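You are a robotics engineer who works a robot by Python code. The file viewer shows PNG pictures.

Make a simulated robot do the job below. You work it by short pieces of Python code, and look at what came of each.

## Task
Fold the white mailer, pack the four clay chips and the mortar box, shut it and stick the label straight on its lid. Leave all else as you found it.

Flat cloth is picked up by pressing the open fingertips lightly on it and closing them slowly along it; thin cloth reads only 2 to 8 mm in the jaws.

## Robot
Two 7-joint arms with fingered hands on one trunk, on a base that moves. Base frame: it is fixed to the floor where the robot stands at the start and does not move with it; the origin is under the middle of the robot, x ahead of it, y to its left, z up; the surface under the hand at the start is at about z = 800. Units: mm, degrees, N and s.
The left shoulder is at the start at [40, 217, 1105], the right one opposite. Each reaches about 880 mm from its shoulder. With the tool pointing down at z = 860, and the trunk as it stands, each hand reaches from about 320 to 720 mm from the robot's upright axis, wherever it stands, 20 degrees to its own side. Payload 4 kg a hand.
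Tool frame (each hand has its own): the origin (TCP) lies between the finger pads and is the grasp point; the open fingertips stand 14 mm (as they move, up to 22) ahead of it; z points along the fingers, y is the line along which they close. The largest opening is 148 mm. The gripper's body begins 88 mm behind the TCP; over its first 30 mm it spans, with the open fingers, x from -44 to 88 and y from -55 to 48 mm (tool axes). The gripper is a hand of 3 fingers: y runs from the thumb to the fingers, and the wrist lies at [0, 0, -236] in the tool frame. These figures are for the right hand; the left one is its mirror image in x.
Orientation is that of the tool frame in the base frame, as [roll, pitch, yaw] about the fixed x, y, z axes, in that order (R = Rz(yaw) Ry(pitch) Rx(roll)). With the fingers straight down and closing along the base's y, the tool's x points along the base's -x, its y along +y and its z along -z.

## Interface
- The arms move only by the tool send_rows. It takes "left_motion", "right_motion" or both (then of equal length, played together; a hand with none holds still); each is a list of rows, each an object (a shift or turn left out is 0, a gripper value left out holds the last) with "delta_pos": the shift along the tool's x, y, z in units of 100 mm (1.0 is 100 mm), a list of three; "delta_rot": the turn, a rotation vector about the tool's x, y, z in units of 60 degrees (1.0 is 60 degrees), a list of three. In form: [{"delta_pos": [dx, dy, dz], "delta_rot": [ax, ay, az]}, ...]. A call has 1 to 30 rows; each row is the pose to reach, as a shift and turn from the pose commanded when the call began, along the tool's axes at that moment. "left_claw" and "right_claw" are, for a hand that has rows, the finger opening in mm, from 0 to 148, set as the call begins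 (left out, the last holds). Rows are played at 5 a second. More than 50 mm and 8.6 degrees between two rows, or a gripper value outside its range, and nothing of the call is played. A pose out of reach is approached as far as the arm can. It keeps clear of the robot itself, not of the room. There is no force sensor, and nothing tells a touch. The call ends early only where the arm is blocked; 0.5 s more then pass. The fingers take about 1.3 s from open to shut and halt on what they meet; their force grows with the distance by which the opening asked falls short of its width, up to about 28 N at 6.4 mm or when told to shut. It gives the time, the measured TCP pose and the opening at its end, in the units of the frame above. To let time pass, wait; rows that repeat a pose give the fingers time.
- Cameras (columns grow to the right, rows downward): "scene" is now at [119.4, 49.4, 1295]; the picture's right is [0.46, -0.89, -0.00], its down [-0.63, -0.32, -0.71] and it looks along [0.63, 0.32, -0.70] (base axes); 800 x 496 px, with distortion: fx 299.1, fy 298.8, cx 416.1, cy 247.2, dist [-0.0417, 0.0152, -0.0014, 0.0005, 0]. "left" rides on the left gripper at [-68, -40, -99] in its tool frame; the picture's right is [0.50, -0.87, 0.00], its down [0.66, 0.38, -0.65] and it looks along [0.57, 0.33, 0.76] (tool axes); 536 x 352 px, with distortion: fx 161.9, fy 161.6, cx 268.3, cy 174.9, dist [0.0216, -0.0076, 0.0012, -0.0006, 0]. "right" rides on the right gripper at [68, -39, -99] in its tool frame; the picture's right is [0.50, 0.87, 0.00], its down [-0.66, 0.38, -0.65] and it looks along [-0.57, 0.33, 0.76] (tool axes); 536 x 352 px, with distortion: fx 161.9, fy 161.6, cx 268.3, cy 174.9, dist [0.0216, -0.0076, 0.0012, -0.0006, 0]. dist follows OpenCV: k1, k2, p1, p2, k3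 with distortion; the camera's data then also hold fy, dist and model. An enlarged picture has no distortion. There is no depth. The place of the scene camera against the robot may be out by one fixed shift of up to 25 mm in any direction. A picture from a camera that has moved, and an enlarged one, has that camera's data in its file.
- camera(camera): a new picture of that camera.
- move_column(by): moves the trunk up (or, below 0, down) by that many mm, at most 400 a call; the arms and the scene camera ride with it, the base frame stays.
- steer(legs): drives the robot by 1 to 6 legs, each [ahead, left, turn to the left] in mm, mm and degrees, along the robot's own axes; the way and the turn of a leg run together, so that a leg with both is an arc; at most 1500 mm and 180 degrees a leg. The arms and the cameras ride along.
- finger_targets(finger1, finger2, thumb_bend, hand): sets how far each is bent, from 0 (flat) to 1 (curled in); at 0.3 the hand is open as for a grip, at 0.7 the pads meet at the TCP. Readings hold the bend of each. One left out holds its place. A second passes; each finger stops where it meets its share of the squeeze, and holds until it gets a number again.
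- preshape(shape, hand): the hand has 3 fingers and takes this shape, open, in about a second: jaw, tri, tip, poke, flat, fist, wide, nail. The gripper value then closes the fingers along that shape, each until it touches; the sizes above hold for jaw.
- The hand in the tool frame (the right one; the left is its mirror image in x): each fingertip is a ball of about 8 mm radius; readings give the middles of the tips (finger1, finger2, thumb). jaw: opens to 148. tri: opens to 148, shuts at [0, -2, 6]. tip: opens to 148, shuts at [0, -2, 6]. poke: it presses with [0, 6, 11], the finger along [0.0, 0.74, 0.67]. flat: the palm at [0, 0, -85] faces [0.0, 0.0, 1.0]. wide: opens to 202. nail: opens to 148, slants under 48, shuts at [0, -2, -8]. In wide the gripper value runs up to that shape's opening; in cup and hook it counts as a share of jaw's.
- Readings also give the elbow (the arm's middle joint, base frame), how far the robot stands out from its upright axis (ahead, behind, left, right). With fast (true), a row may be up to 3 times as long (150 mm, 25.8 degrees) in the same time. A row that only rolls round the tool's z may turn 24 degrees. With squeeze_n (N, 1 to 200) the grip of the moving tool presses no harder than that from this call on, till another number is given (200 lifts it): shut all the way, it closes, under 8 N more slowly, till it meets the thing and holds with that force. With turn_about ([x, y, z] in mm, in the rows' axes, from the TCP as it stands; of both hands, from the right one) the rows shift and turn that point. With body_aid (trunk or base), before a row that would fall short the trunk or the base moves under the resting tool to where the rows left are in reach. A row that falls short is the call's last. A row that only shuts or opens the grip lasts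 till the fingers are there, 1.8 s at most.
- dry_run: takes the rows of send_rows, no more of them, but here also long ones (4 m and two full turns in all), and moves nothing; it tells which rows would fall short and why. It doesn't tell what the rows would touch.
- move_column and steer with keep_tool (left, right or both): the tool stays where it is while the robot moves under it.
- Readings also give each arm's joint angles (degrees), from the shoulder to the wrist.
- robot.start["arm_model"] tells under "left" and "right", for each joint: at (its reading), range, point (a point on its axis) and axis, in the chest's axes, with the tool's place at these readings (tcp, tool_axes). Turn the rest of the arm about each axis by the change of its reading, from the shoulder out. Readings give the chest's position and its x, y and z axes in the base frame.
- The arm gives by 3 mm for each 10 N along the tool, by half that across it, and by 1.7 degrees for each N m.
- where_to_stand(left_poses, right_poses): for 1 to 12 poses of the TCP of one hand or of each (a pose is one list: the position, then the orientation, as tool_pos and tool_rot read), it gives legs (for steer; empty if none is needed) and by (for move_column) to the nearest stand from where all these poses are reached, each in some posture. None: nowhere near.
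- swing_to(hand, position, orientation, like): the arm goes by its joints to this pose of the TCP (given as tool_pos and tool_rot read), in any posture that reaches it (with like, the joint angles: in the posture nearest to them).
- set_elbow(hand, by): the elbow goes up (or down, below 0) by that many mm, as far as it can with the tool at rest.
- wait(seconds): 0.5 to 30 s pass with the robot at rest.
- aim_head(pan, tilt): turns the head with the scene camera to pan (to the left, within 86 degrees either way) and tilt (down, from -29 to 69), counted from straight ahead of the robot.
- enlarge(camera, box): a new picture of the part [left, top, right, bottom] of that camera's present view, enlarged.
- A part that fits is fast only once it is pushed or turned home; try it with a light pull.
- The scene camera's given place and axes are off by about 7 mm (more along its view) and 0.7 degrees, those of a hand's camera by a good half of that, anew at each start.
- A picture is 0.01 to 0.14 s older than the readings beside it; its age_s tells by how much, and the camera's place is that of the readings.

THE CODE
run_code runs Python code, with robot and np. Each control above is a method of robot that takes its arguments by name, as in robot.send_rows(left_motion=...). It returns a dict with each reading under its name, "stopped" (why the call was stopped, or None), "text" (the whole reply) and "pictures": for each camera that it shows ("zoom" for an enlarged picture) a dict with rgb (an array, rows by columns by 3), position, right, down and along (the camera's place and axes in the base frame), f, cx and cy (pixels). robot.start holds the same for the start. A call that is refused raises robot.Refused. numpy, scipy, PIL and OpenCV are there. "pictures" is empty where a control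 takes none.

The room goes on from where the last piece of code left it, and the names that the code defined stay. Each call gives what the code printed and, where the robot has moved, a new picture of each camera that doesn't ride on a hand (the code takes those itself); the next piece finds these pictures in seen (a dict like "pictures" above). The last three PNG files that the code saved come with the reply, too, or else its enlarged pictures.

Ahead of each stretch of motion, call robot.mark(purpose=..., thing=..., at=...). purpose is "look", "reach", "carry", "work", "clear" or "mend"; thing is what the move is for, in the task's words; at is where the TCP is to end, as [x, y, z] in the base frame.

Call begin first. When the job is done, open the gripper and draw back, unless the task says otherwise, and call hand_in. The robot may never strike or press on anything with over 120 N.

Request:
begin()

```text
The code runs in /workdir/runs/start0.
t: 0.0
left_tool_pos: [364.8, 267.7, 1004.2]
left_tool_rot: [-179.9, 0.0, 179.9]
left_opening: 147.8
left_shape: jaw
left_bend: [0.3, 0.3, 0.3]
left_fingertips: [[-71.2, 41.7, 5.9], [71.3, 41.4, 5.5], [0.0, -82.8, 5.7]]
left_joint angles: [102.3, 58.0, -75.9, 126.5, -118.9, 133.2, -67.1]
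left_elbow: [252.4, 512.8, 1159.8]
right_tool_pos: [448.1, -55.4, 1037.3]
right_tool_rot: [-179.9, 0.0, 179.9]
right_opening: 147.7
right_shape: jaw
right_bend: [0.3, 0.3, 0.3]
right_fingertips: [[70.8, 41.6, 5.8], [-71.1, 41.6, 5.7], [0.1, -82.3, 6.2]]
right_joint angles: [108.7, 21.3, -84.1, 99.5, -113.4, 123.1, 128.0]
right_elbow: [369.9, -323.2, 1219.2]
trunk travel left (down, up): [-275.0, 231.0]
robot x, y, heading: [-0.8, 0.1, -0.0]
stands out: [532.0, 276.0, 581.0, 381.0]
chest position: [4.8, 1.2, 1104.2]
chest axes: [[1.0, 0.0, -0.0043], [0.0, 1.0, -0.0011], [0.0043, 0.0011, 1.0]]
head pan, tilt: [27.1, 44.4]
at 0 s; pictures: scene
```

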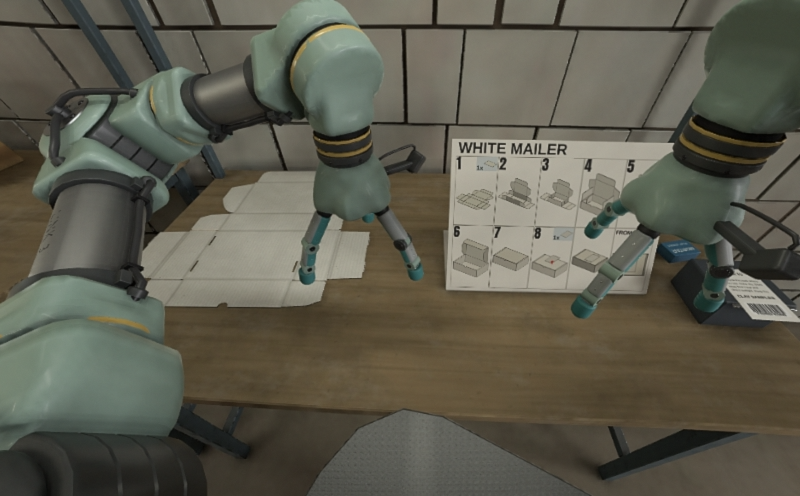

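```python
from PIL import Image
import json
print(robot.start.keys())
print(robot.start['arm_model'])
r=robot.enlarge(camera='scene',box=[440,130,680,300])
Image.fromarray(r['pictures']['zoom']['rgb']).save('a.png')
r=robot.enlarge(camera='scene',box=[110,150,400,330])
Image.fromarray(r['pictures']['zoom']['rgb']).save('b.png')
r=robot.enlarge(camera='scene',box=[640,200,800,340])
Image.fromarray(r['pictures']['zoom']['rgb']).save('c.png')
print(r['text'])
```

```text
dict_keys(['stopped', 'text', 't', 'left_tool_pos', 'left_tool_rot', 'left_opening', 'left_shape', 'left_bend', 'left_fingertips', 'left_joint angles', 'left_elbow', 'right_tool_pos', 'right_tool_rot', 'right_opening', 'right_shape', 'right_bend', 'right_fingertips', 'right_joint angles', 'right_elbow', 'trunk travel left (down, up)', 'robot x, y, heading', 'stands out', 'chest position', 'chest axes', 'head pan, tilt', 'pictures', 'arm_model'])
{'left': {'at': [102.3, 58.0, -75.86, 126.51, -118.92, 133.21, -67.11], 'range': [[-66.0, 170.0], [-23.0, 147.0], [-147.0, 147.0], [2.0, 144.0], [-164.0, 164.0], [-164.0, 164.0], [-172.0, 172.0]], 'point': [[35.3, 145.2, 1.1], [35.3, 215.4, 1.2], [92.0, 308.3, 13.9], [246.8, 509.6, 56.1], [298.9, 439.3, 90.0], [354.6, 265.9, 140.2], [355.0, 265.9, 85.2]], 'axis': [[0.0, -1.0, -0.0011], [-0.2172, -0.001, 0.9761], [-0.5173, -0.8479, -0.116], [0.4129, -0.1285, -0.9017], [-0.2948, 0.9178, -0.2658], [0.3329, 0.7976, 0.5031], [-0.0087, 0.0, 1.0]], 'slides': [False, False, False, False, False, False, False], 'tcp': [356.6, 266.0, -95.5], 'tool_axes': [[-1.0, 0.0005, -0.0087], [0.0005, 1.0, 0.0], [0.0087, 0.0, -1.0]]}, 'right': {'at': [108.68, 21.35, -84.11, 99.46, -113.38, 123.15, 128.0], 'range': [[-66.0, 170.0], [-23.0, 147.0], [-147.0, 147.0], [2.0, 144.0], [-164.0, 164.0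], [-164.0, 164.0], [-172.0, 172.0]], 'point': [[35.3, -147.6, 0.8], [35.3, -217.7, 0.7], [131.8, -257.7, 33.8], [366.4, -323.0, 117.4], [408.3, -242.7, 141.9], [438.6, -58.8, 172.7], [438.9, -58.7, 117.7]], 'axis': [[0.0, -1.0, -0.0011], [0.3243, 0.001, -0.9459], [0.881, -0.3644, 0.3017], [-0.358, -0.0966, 0.9287], [0.1603, 0.9735, 0.163], [-0.528, 0.6848, -0.5023], [0.0068, 0.0022, -1.0]], 'slides': [False, False, False, False, False, False, False], 'tcp': [440.2, -58.3, -63.0], 'tool_axes': [[-1.0, 0.0025, -0.0067], [0.0025, 1.0, 0.0022], [0.0068, 0.0022, -1.0]]}}
3.46 times; it has an f, cx and cy of its own
at 0 s; pictures: a.png, b.png, c.png
```

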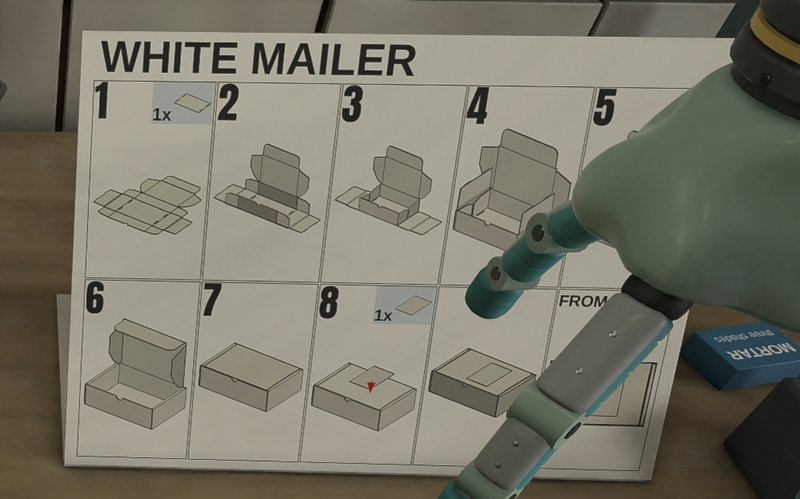

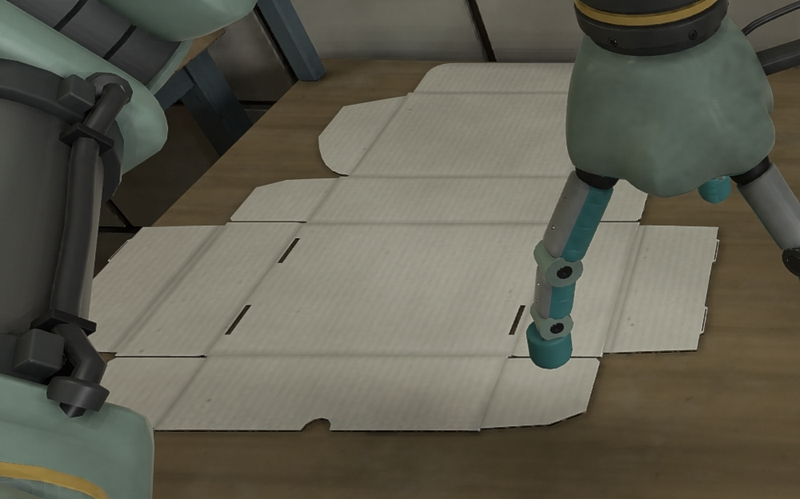

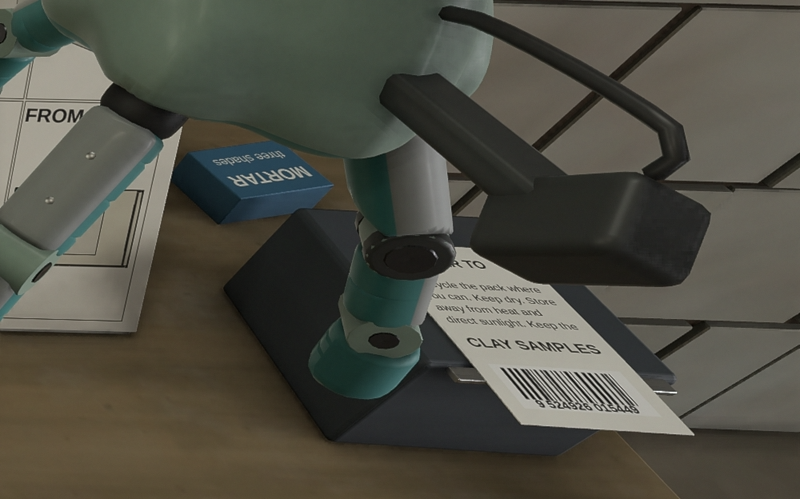

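```python
for c in ['left','right']:
    r=robot.camera(camera=c)
    p=r['pictures'][c]
    print({k:v for k,v in p.items() if k!='rgb'})
    Image.fromarray(p['rgb']).resize((1072,704),Image.LANCZOS).save(c+'.png')
p=robot.start['pictures']['scene']
print({k:v for k,v in p.items() if k!='rgb'})
r=robot.enlarge(camera='scene',box=[445,150,580,230])
print({k:v for k,v in r['pictures']['zoom'].items() if k!='rgb'})
Image.fromarray(r['pictures']['zoom']['rgb']).save('a.png')
```

```text
{'position': array([ 433.8,  226.7, 1102.5]), 'right': array([-5.005e-01, -8.658e-01,  4.000e-04]), 'down': array([-0.6561,  0.3796,  0.6523]), 'along': array([-0.5649,  0.3261, -0.758 ]), 'f': 161.9, 'cx': 268.3, 'cy': 174.9, 'fy': 161.6, 'dist': array([ 0.0216, -0.0076,  0.0012, -0.0006,  0.    ]), 'model': 'radial', 'age_s': 0.123}
{'position': array([ 381.4,  -95.9, 1136. ]), 'right': array([-0.4961,  0.8683,  0.0013]), 'down': array([0.658 , 0.3749, 0.6531]), 'along': array([ 0.5665,  0.3249, -0.7573]), 'f': 161.9, 'cx': 268.3, 'cy': 174.9, 'fy': 161.6, 'dist': array([ 0.0216, -0.0076,  0.0012, -0.0006,  0.    ]), 'model': 'radial', 'age_s': 0.119}
{'position': array([ 119.4,   49.4, 1295. ]), 'right': array([ 0.4552, -0.8904, -0.001 ]), 'down': array([-0.6264, -0.3195, -0.711 ]), 'along': array([ 0.6328,  0.3243, -0.7032]), 'f': 299.1, 'cx': 416.1, 'cy': 247.2, 'fy': 298.8, 'dist': array([-0.0417,  0.0152, -0.0014,  0.0005,  0.    ]), 'model': 'radial', 'age_s': 0.122}
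{'position': array([ 119.4,   49.4, 1295. ]), 'right': array([ 0.4552, -0.8904, -0.001 ]), 'down': array([-0.6264, -0.3195, -0.711 ]), 'along': array([ 0.6328,  0.3243, -0.7032]), 'f': 1745.5, 'cx': -169.1, 'cy': 586.9, 'age_s': 0.122}
at 0 s; pictures: left.png, right.png, a.png
```

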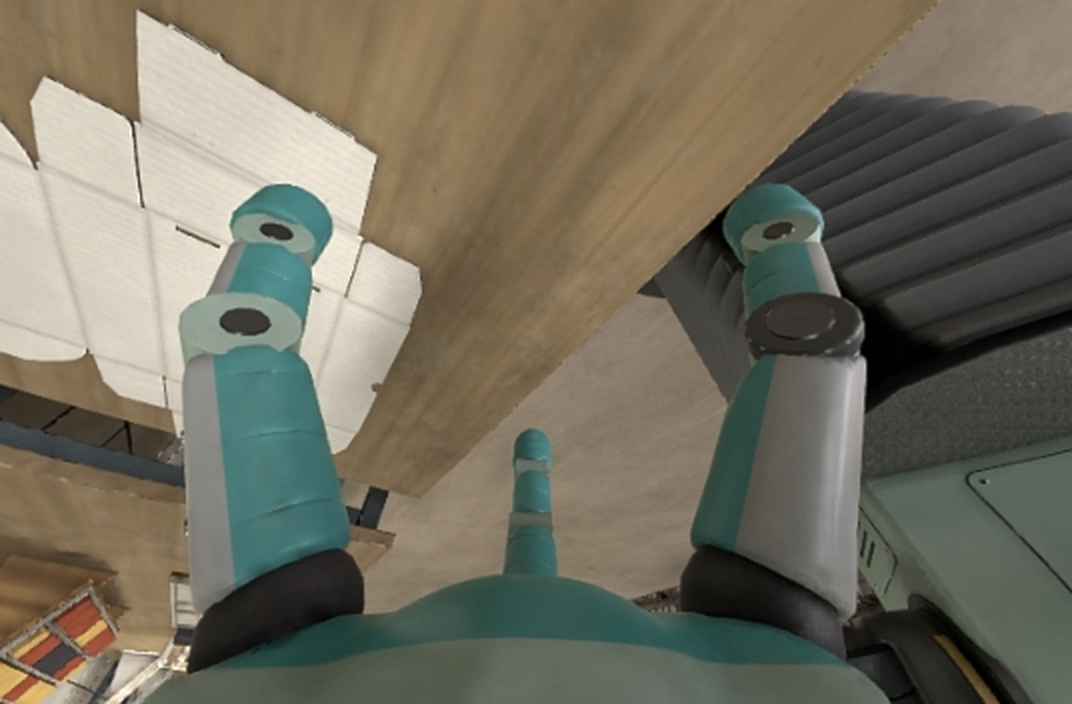

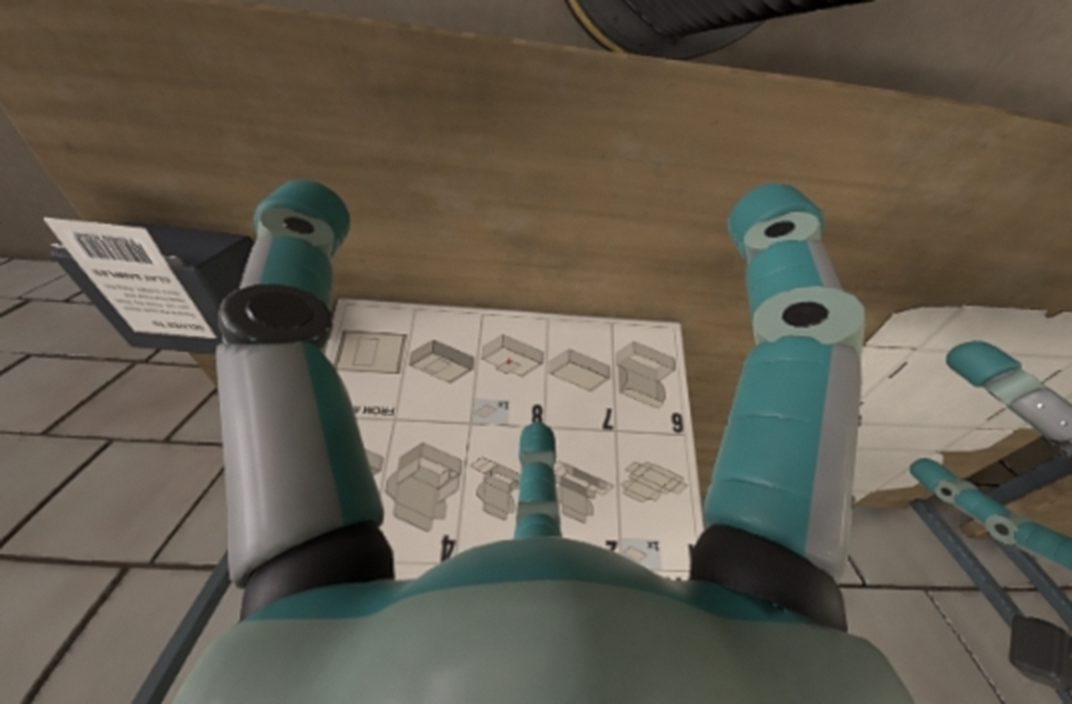

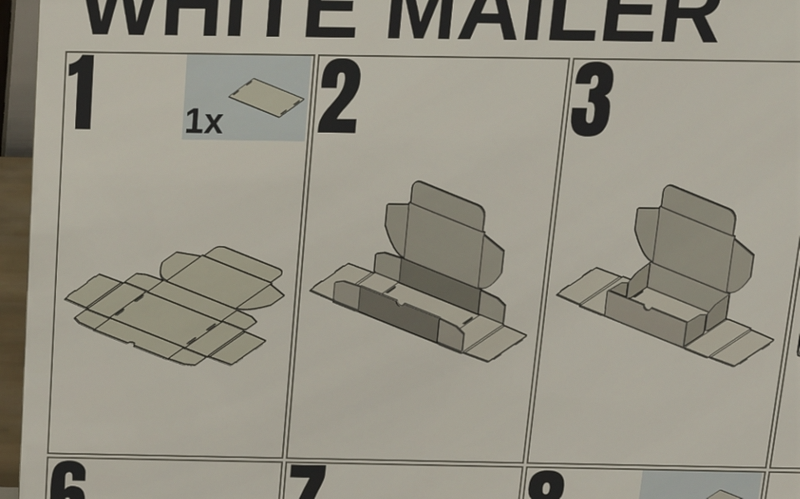

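```python
def zoom(cam,box,name):
    r=robot.enlarge(camera=cam,box=box)
    p=r['pictures']['zoom']
    Image.fromarray(p['rgb']).save(name)
    return p
zoom('scene',[530,150,660,230],'a.png')
zoom('scene',[445,220,580,300],'b.png')
p=zoom('right',[160,140,350,290],'c.png')
im=Image.fromarray(p['rgb']).rotate(180);im=im.resize((im.width*2,im.height*2),Image.LANCZOS);im.save('c.png')
```

```text
at 0 s; pictures: a.png, b.png, c.png
```

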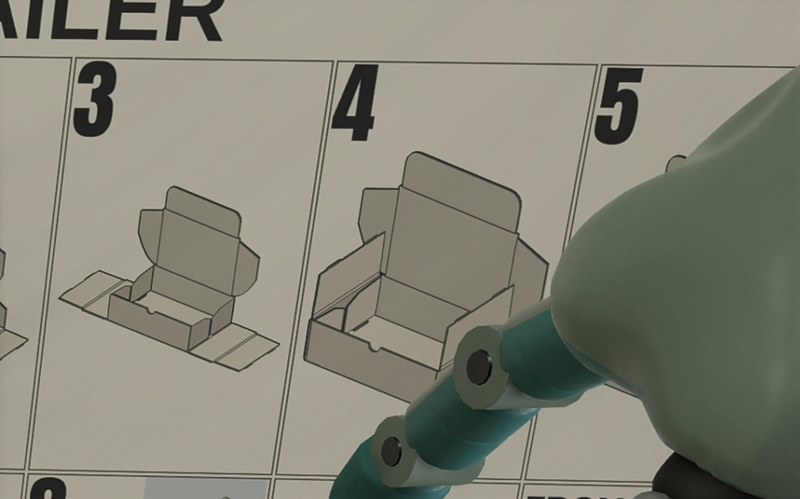

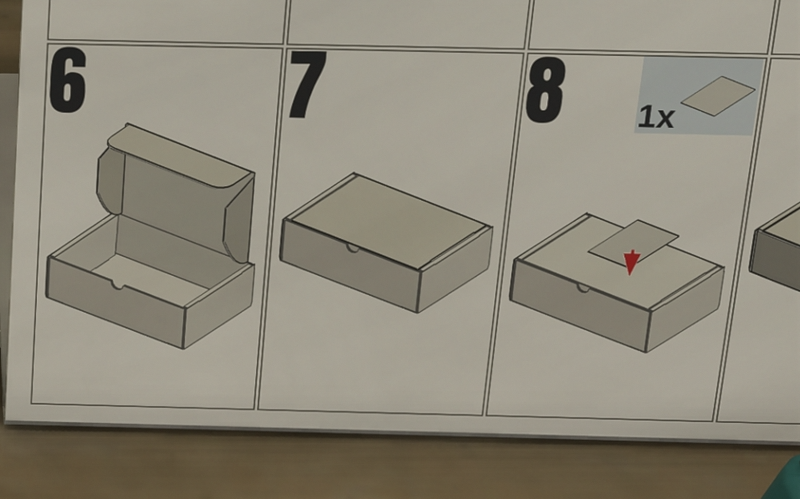

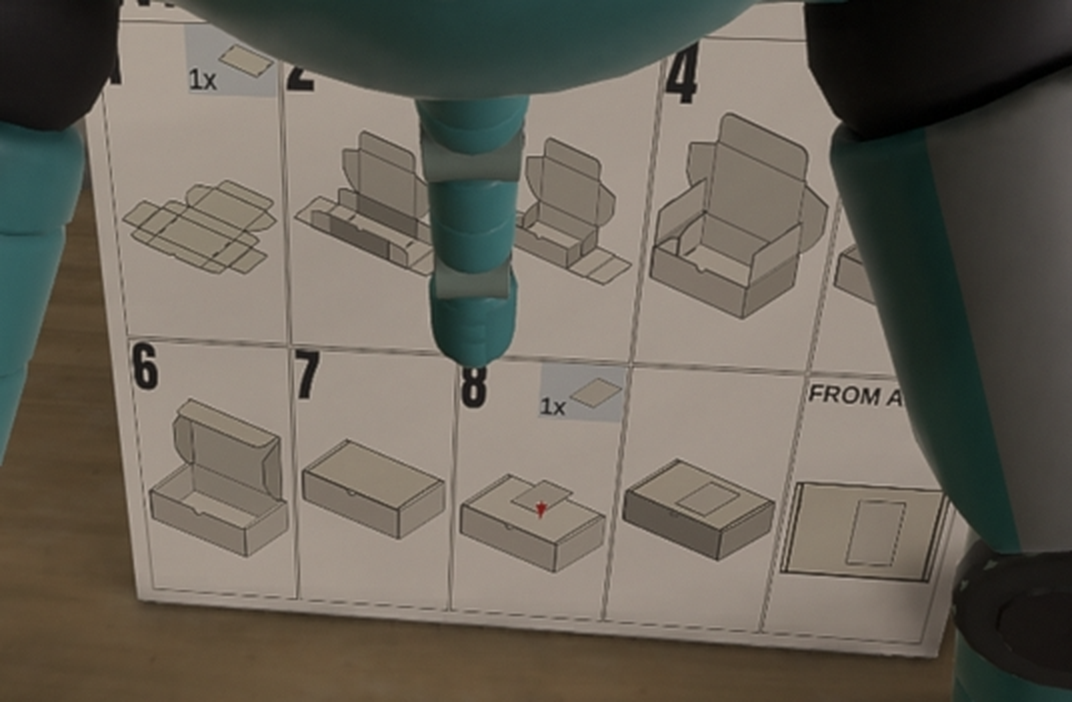

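```python
import cv2
from scipy.spatial.transform import Rotation as Rot
def camR(p):
    R=np.array([p['right'],p['down'],p['along']],float)
    u,s,vt=np.linalg.svd(R); return u@vt
def Kd(p):
    K=np.array([[p['f'],0,p['cx']],[0,p.get('fy',p['f']),p['cy']],[0,0,1.]])
    d=np.array(p['dist'],float) if 'dist' in p and p['dist'] is not None else np.zeros(5)
    return K,d
def proj(p,X):
    X=np.atleast_2d(np.array(X,float)); K,d=Kd(p)
    c=(X-np.array(p['position']))@camR(p).T
    x=c[:,0]/c[:,2]; y=c[:,1]/c[:,2]; r2=x*x+y*y
    k=1+d[0]*r2+d[1]*r2**2+d[4]*r2**3
    xd=x*k+2*d[2]*x*y+d[3]*(r2+2*x*x); yd=y*k+d[2]*(r2+2*y*y)+2*d[3]*x*y
    uv=np.stack([K[0,0]*xd+K[0,2],K[1,1]*yd+K[1,2]],1)
    uv[(c[:,2]<=1)|(r2>6)]=-1e4
    return uv
def ray(p,uv):
    K,d=Kd(p); uv=np.atleast_2d(np.array(uv,float))
    n=cv2.undistortPointsIter(uv.reshape(-1,1,2),K,d,None,None,(3,50,1e-9)).reshape(-1,2)
    v=np.c_[n,np.ones(len(n))]@camR(p)
    return v/np.linalg.norm(v,axis=1,keepdims=True)
def onz(p,uv,z):
    v=ray(p,uv); o=np.array(p['position'],float)
    return o+v*((z-o[2])/v[:,2])[:,None]
def tri(obs):
    A=np.zeros((3,3));b=np.zeros(3)
    for p,uv in obs:
        v=ray(p,uv)[0];M=np.eye(3)-np.outer(v,v);A+=M;b+=M@np.array(p['position'])
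    X=np.linalg.solve(A,b)
    return X,[float(np.linalg.norm(np.cross(X-np.array(p['position']),ray(p,uv)[0]))) for p,uv in obs]
def topview(p,xr,yr,z,s=1.0,grid=100):
    # image: up = +x, left = +y
    xs=np.arange(xr[1],xr[0],-1/s); ys=np.arange(yr[1],yr[0],-1/s)
    Y,X=np.meshgrid(ys,xs)
    uv=proj(p,np.c_[X.ravel(),Y.ravel(),np.full(X.size,z)]).astype(np.float32)
    im=cv2.remap(p['rgb'],uv[:,0].reshape(X.shape),uv[:,1].reshape(X.shape),cv2.INTER_CUBIC)
    im=np.ascontiguousarray(im)
    if grid:
        for x in range(int(np.ceil(xr[0]/grid))*grid,int(xr[1]),grid):
            r=int((xr[1]-x)*s); cv2.line(im,(0,r),(im.shape[1],r),(255,255,0),1); cv2.putText(im,str(x),(2,r-2),0,0.45,(255,255,0),1)
        for y in range(int(np.ceil(yr[0]/grid))*grid,int(yr[1]),grid):
            c=int((yr[1]-y)*s); cv2.line(im,(c,0),(c,im.shape[0]),(255,255,0),1); cv2.putText(im,str(y),(c+2,12),0,0.45,(255,255,0),1)
    return im
S0=robot.camera(camera='scene')['pictures']['scene']
L0=robot.camera(camera='left')['pictures']['left']
R0=robot.camera(camera='right')['pictures']['right']
Image.fromarray(topview(S0,(-100,1100),(-700,1200),800,0.7)).save('a.png')
Image.fromarray(topview(L0,(-100,1100),(-700,1200),800,0.7)).save('b.png')
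Image.fromarray(topview(R0,(-100,1100),(-700,1200),800,0.7)).save('c.png')
```

```text
at 0 s; pictures: a.png, b.png, c.png
```

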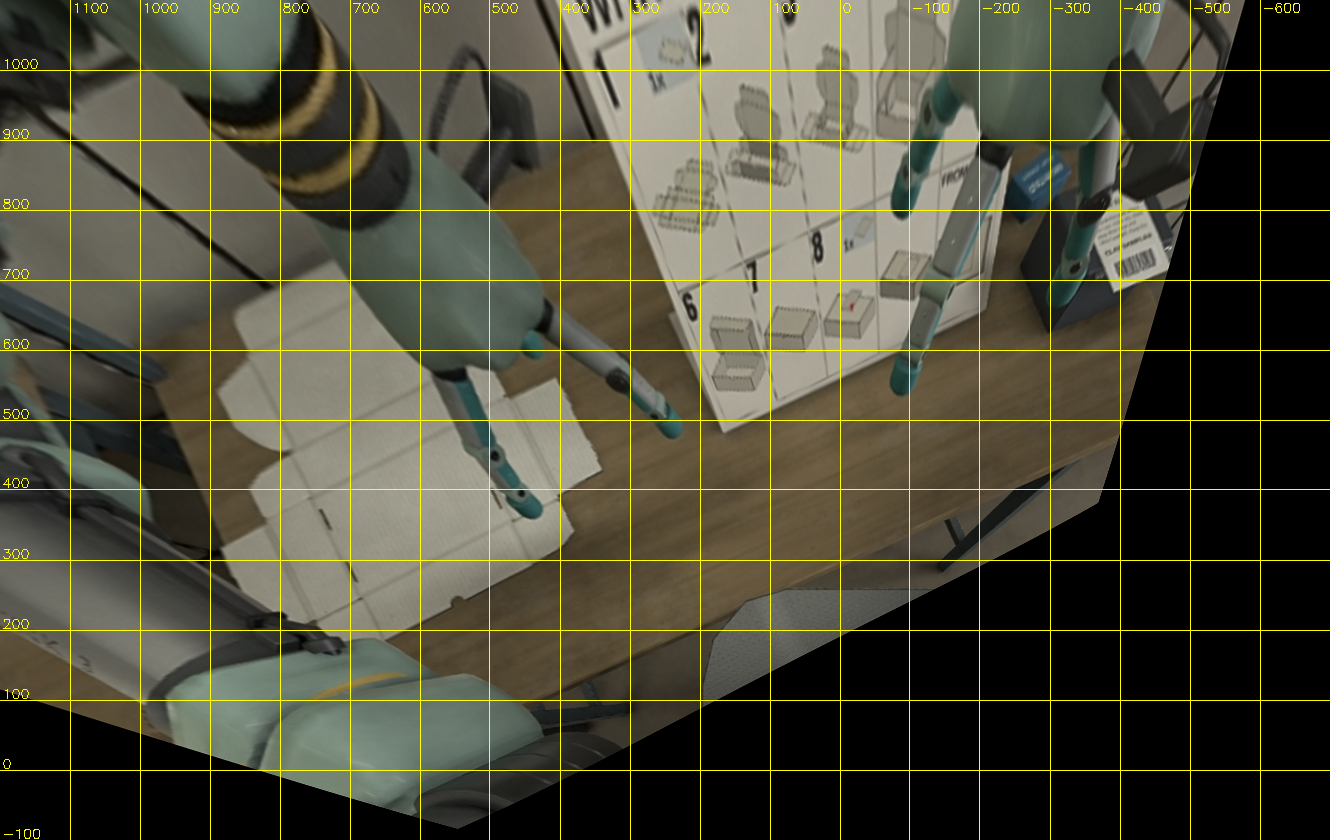

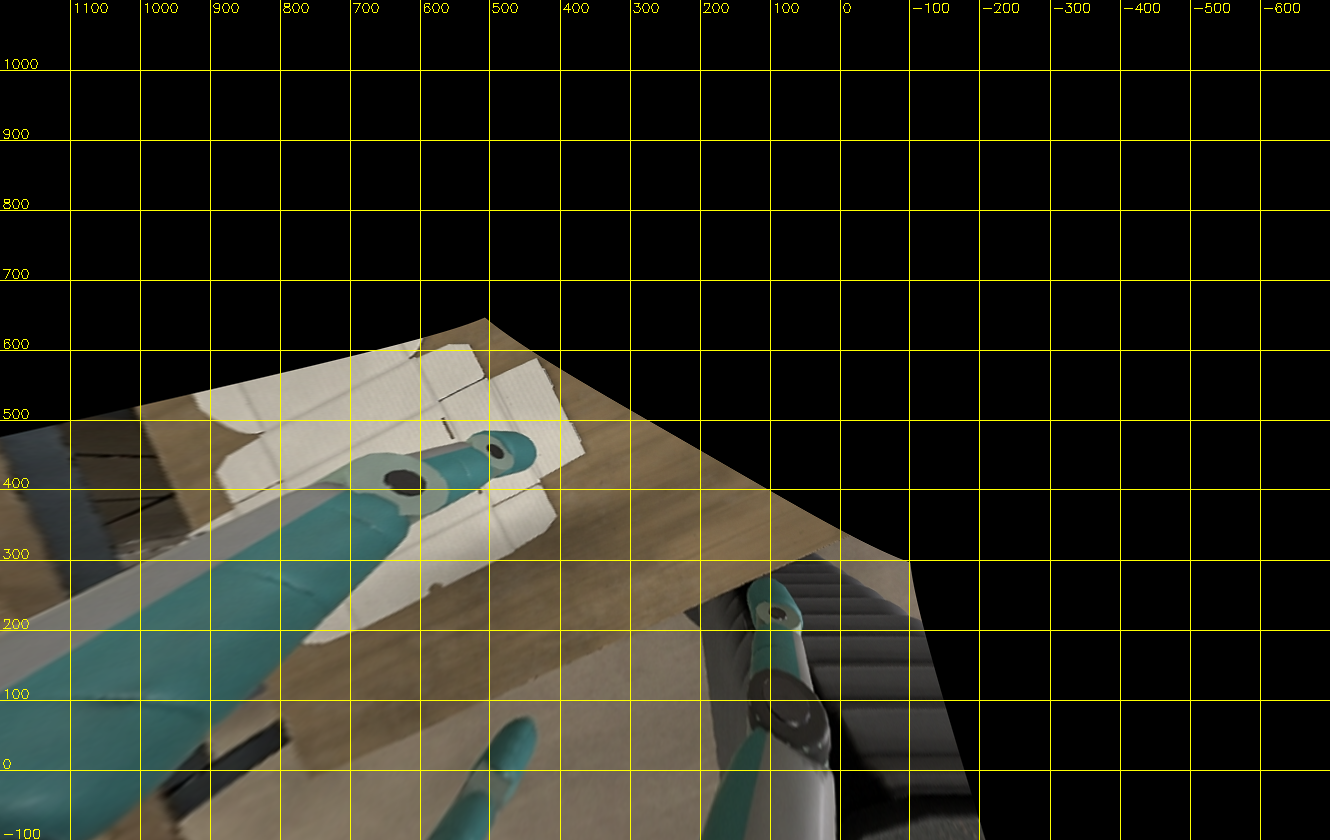

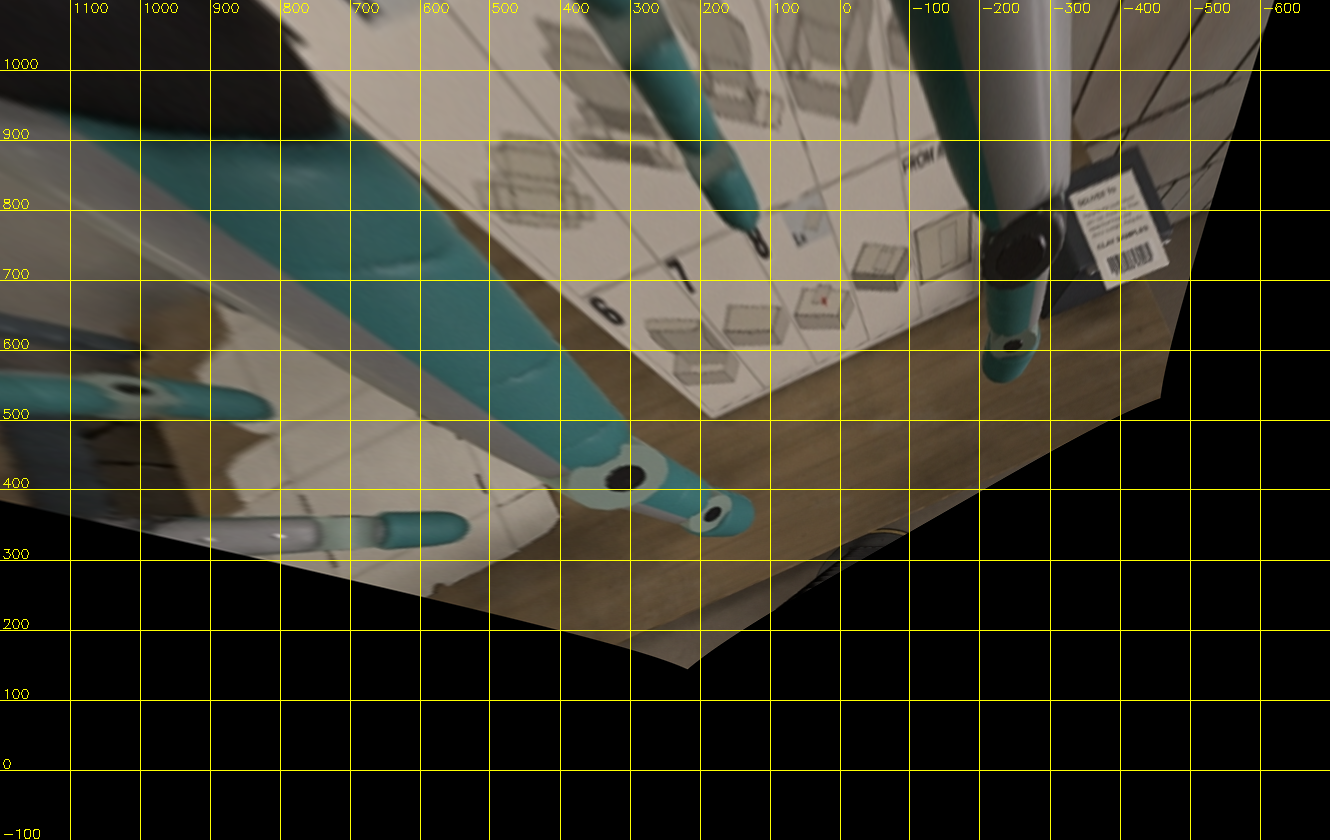

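```python
def Rm(rpy): return Rot.from_euler('xyz',rpy,degrees=True).as_matrix()
st=robot.start
def tips(st,h):
    return np.array(st[h+'_tool_pos'])+np.array(st[h+'_fingertips'])@Rm(st[h+'_tool_rot']).T
def over(p,pts,name,r=4,col=(255,0,0)):
    im=np.ascontiguousarray(p['rgb']).copy()
    for i,uv in enumerate(proj(p,pts)):
        if abs(uv[0])<5000 and abs(uv[1])<5000:
            cv2.circle(im,(int(round(uv[0])),int(round(uv[1]))),r,col,1); cv2.putText(im,str(i),(int(uv[0])+5,int(uv[1])-5),0,0.5,col,1)
    Image.fromarray(im).save(name)
pa=zoom('scene',[280,190,440,300],'a.png'); over(pa,tips(st,'left'),'a.png')
pb=zoom('scene',[560,200,740,325],'b.png'); over(pb,tips(st,'right'),'b.png')
pc=zoom('left',[60,60,460,300],'c.png'); over(pc,tips(st,'left'),'c.png')
print(tips(st,'left'),tips(st,'right'))
```

```text
[[436.07265367 309.26530817 998.22722879]
 [293.57234833 309.21471651 998.62775178]
 [364.65546967 184.89030387 998.64452187]] [[ 377.37269572  -13.68668036 1031.42740317]
 [ 519.27247989  -13.93416792 1031.52740302]
 [ 447.85634096 -137.71039579 1031.24364997]]
at 0 s; pictures: a.png, b.png, c.png
```

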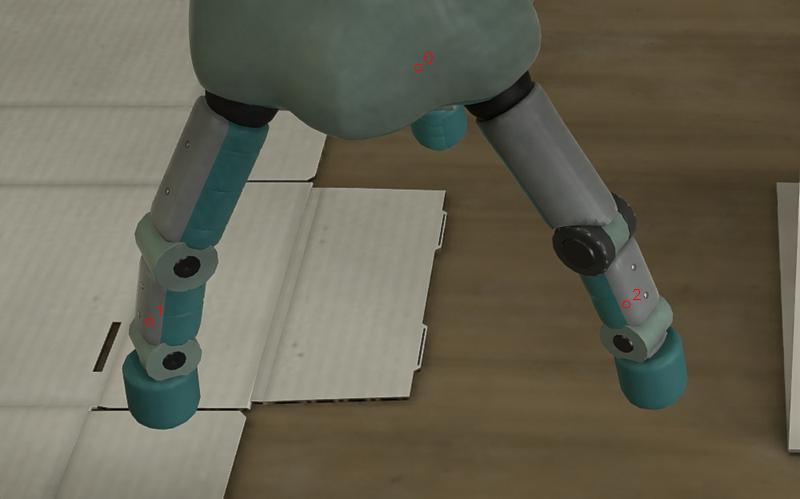

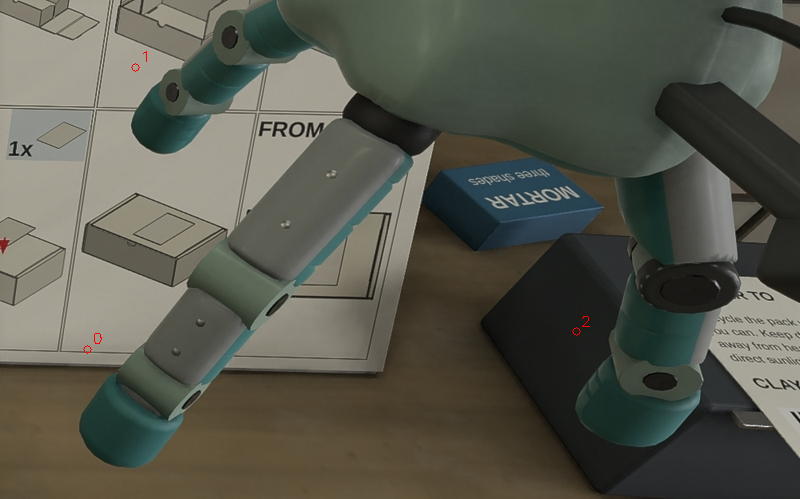

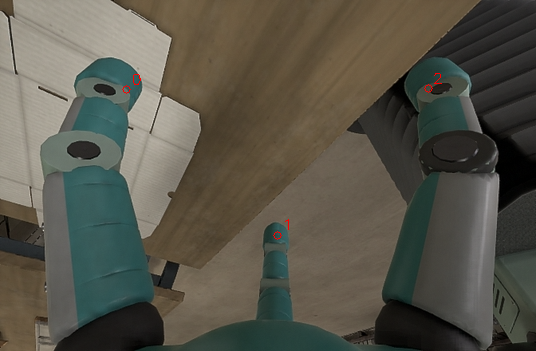

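```python
from scipy.optimize import least_squares
TL=tips(st,'left');TR=tips(st,'right')
obs=[(pa,TL[1],(162,397)),(pa,TL[2],(652,379)),(pa,TL[0],(440,127)),(pb,TR[0],(126,428)),(pb,TR[1],(165,126)),(pb,TR[2],(635,412))]
def adj(p,x):
    q=dict(p); q['position']=np.array(p['position'])+x[:3]
    if len(x)>3:
        R=camR(p)@Rot.from_rotvec(np.radians(x[3:6])).as_matrix().T
        q['right'],q['down'],q['along']=R
    return q
def res(x):
    return np.concatenate([(proj(adj(p,x),X)[0]-uv)/p['f']*400 for p,X,uv in obs])
s=least_squares(res,np.zeros(3));print(s.x,res(s.x).round(1))
sh0=s.x
zA=zoom('scene',[130,220,260,315],'a.png')
zB=zoom('scene',[200,160,330,245],'b.png')
zC=zoom('scene',[255,220,385,315],'c.png')
```

```text
[15.27129202 16.18737123  9.73739206] [ 0.6 -0.3 -0.4 -0.3 -1.5 -0.9  1.3  1.1  1.6 -0.  -1.7  0. ]
at 0 s; pictures: a.png, b.png, c.png
```

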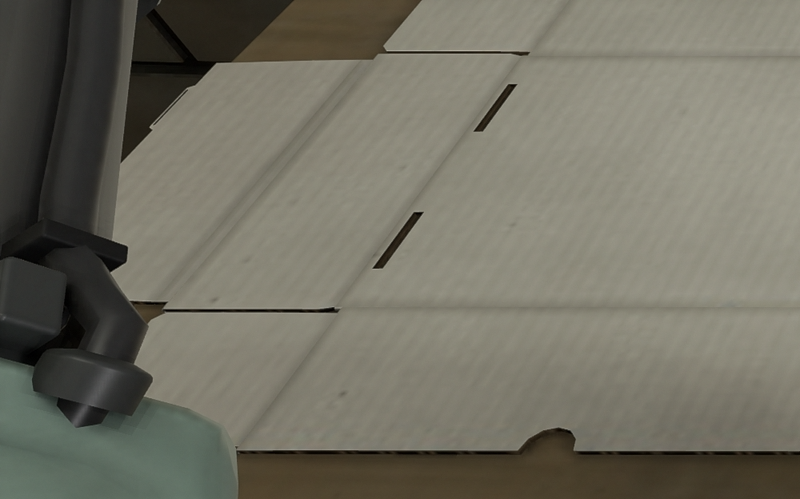

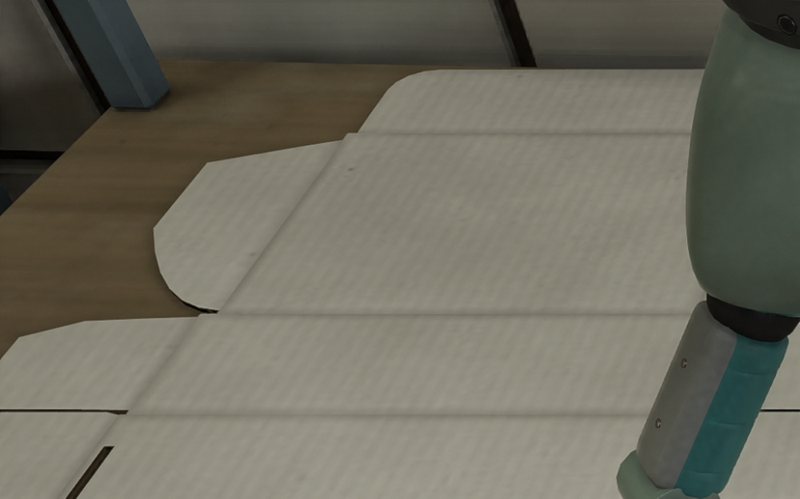

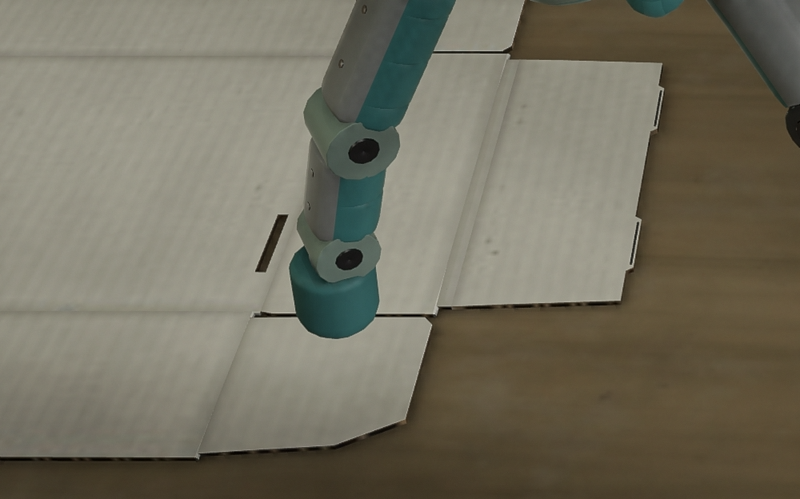

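```python
def planeview(p,O,eu,ev,ur,vr,s=1.0,grid=50,col=(255,255,0)):
    # image up=+u, left=+v
    us=np.arange(ur[1],ur[0],-1/s); vs=np.arange(vr[1],vr[0],-1/s)
    V,U=np.meshgrid(vs,us)
    X=np.array(O,float)+U.reshape(-1,1)*np.array(eu)+V.reshape(-1,1)*np.array(ev)
    uv=proj(p,X).astype(np.float32)
    im=np.ascontiguousarray(cv2.remap(p['rgb'],uv[:,0].reshape(U.shape),uv[:,1].reshape(U.shape),cv2.INTER_CUBIC))
    if grid:
        ov=im.copy()
        for x in range(int(np.ceil(ur[0]/grid))*grid,int(ur[1]),grid):
            r=int(round((ur[1]-x)*s)); cv2.line(ov,(0,r),(im.shape[1],r),col,1); cv2.putText(im,str(x),(2,r-2),0,0.45,col,1);cv2.putText(ov,str(x),(2,r-2),0,0.45,col,1)
        for y in range(int(np.ceil(vr[0]/grid))*grid,int(vr[1]),grid):
            c=int(round((vr[1]-y)*s)); cv2.line(ov,(c,0),(c,im.shape[0]),col,1); cv2.putText(im,str(y),(c+2,12),0,0.45,col,1);cv2.putText(ov,str(y),(c+2,12),0,0.45,col,1)
        im=cv2.addWeighted(im,0.65,ov,0.35,0)
    return im
def axes(a):
    a=np.radians(a); return np.array([np.cos(a),np.sin(a),0]),np.array([-np.sin(a),np.cos(a),0])
zz=zoom('scene',[100,150,400,336],'a.png')
eu,ev=axes(26)
Image.fromarray(planeview(adj(zz,sh0),[0,0,802],eu,ev,(300,1050),(50,750),1.4)).save('a.png')
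Image.fromarray(planeview(L0,[0,0,802],eu,ev,(300,1050),(50,750),1.4)).save('b.png')
Image.fromarray(planeview(adj(S0,sh0),[0,0,800],eu,ev,(100,1100),(-900,900),0.8,100)).save('c.png')
```

```text
at 0 s; pictures: a.png, b.png, c.png
```

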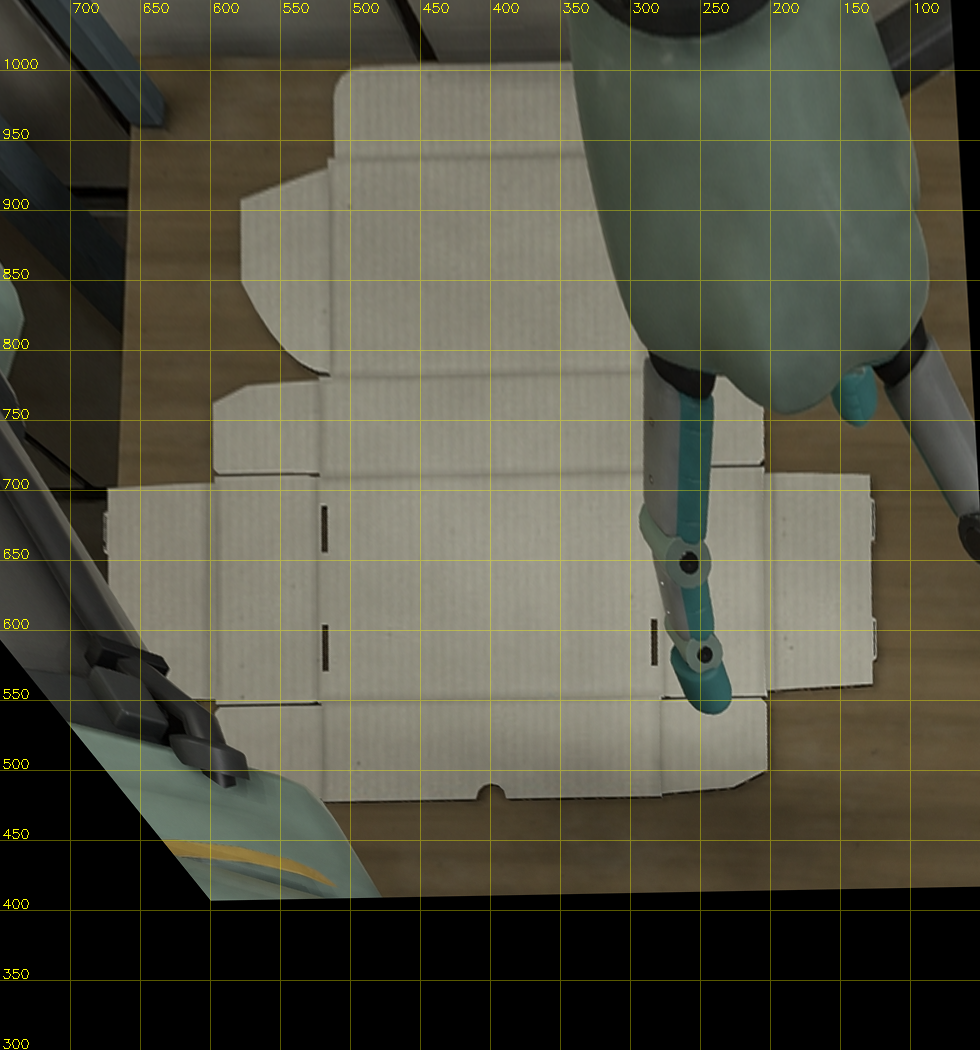

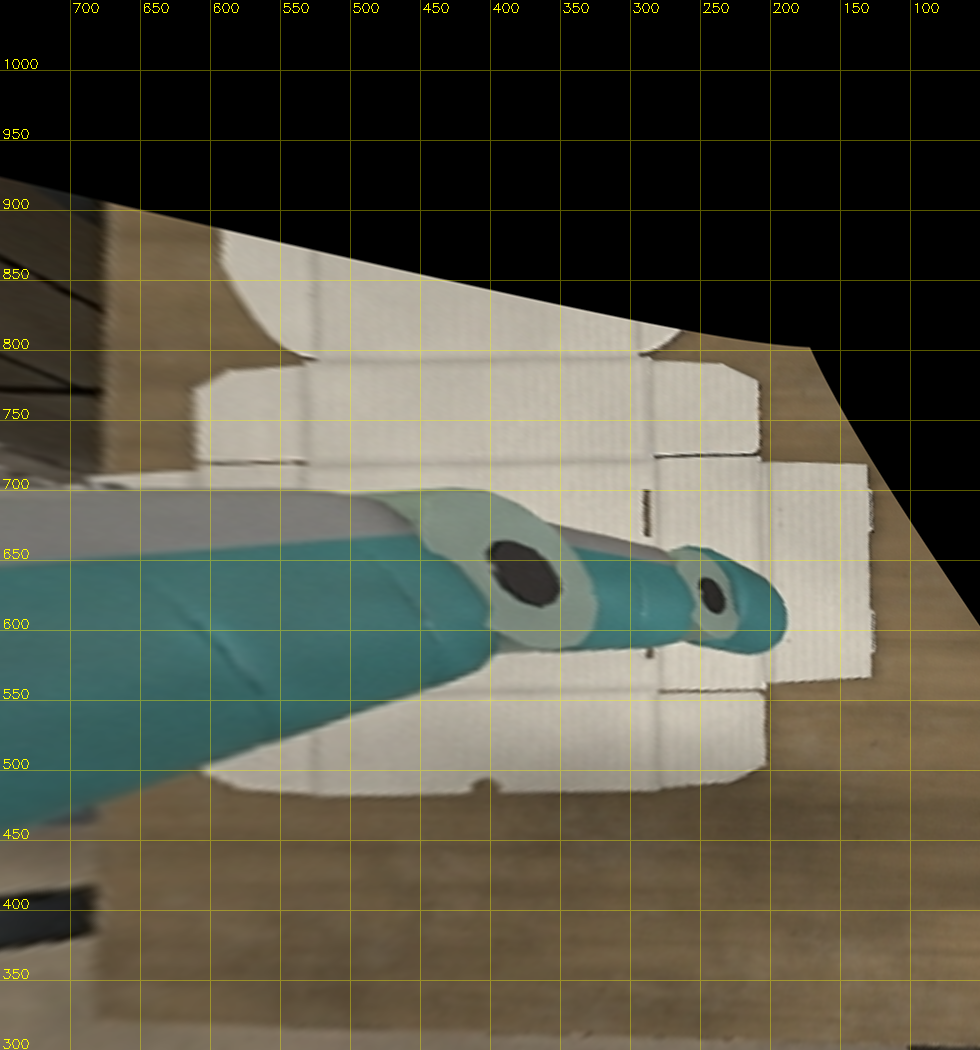

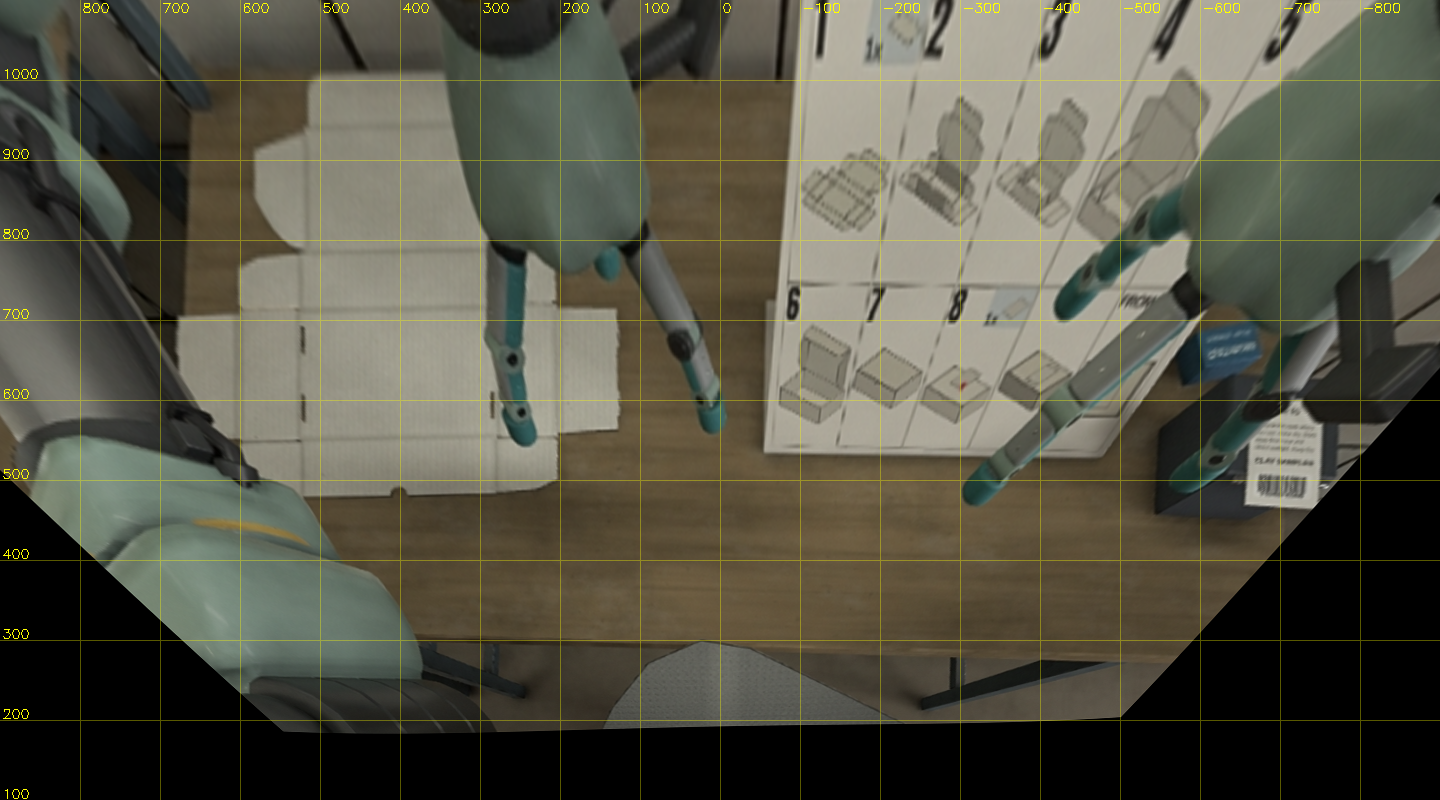

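```python
p=zoom('left',[0,170,240,352],'a.png')
im=Image.fromarray(p['rgb']);im=im.resize((im.width*2,im.height*2),Image.LANCZOS);im.save('a.png')
zoom('scene',[0,0,300,250],'b.png')
zoom('scene',[140,370,800,496],'c.png')
S=adj(S0,sh0)
for uv in [(243,450),(600,472),(750,435),(185,410)]:
    X=onz(S,uv,20)[0];print(uv,X.round(),round(X@eu),round(X@ev))
print([m for m in dir(robot) if not m.startswith('_')])
```

```text
(243, 450) [ 53. 741.  20.] 373 643
(600, 472) [ 580. -432.   20.] 332 -642
(750, 435) [ 960. -931.   20.] 455 -1257
(185, 410) [  40. 1060.   20.] 500 935
['Refused', 'start']
at 0 s; pictures: a.png, b.png, c.png
```

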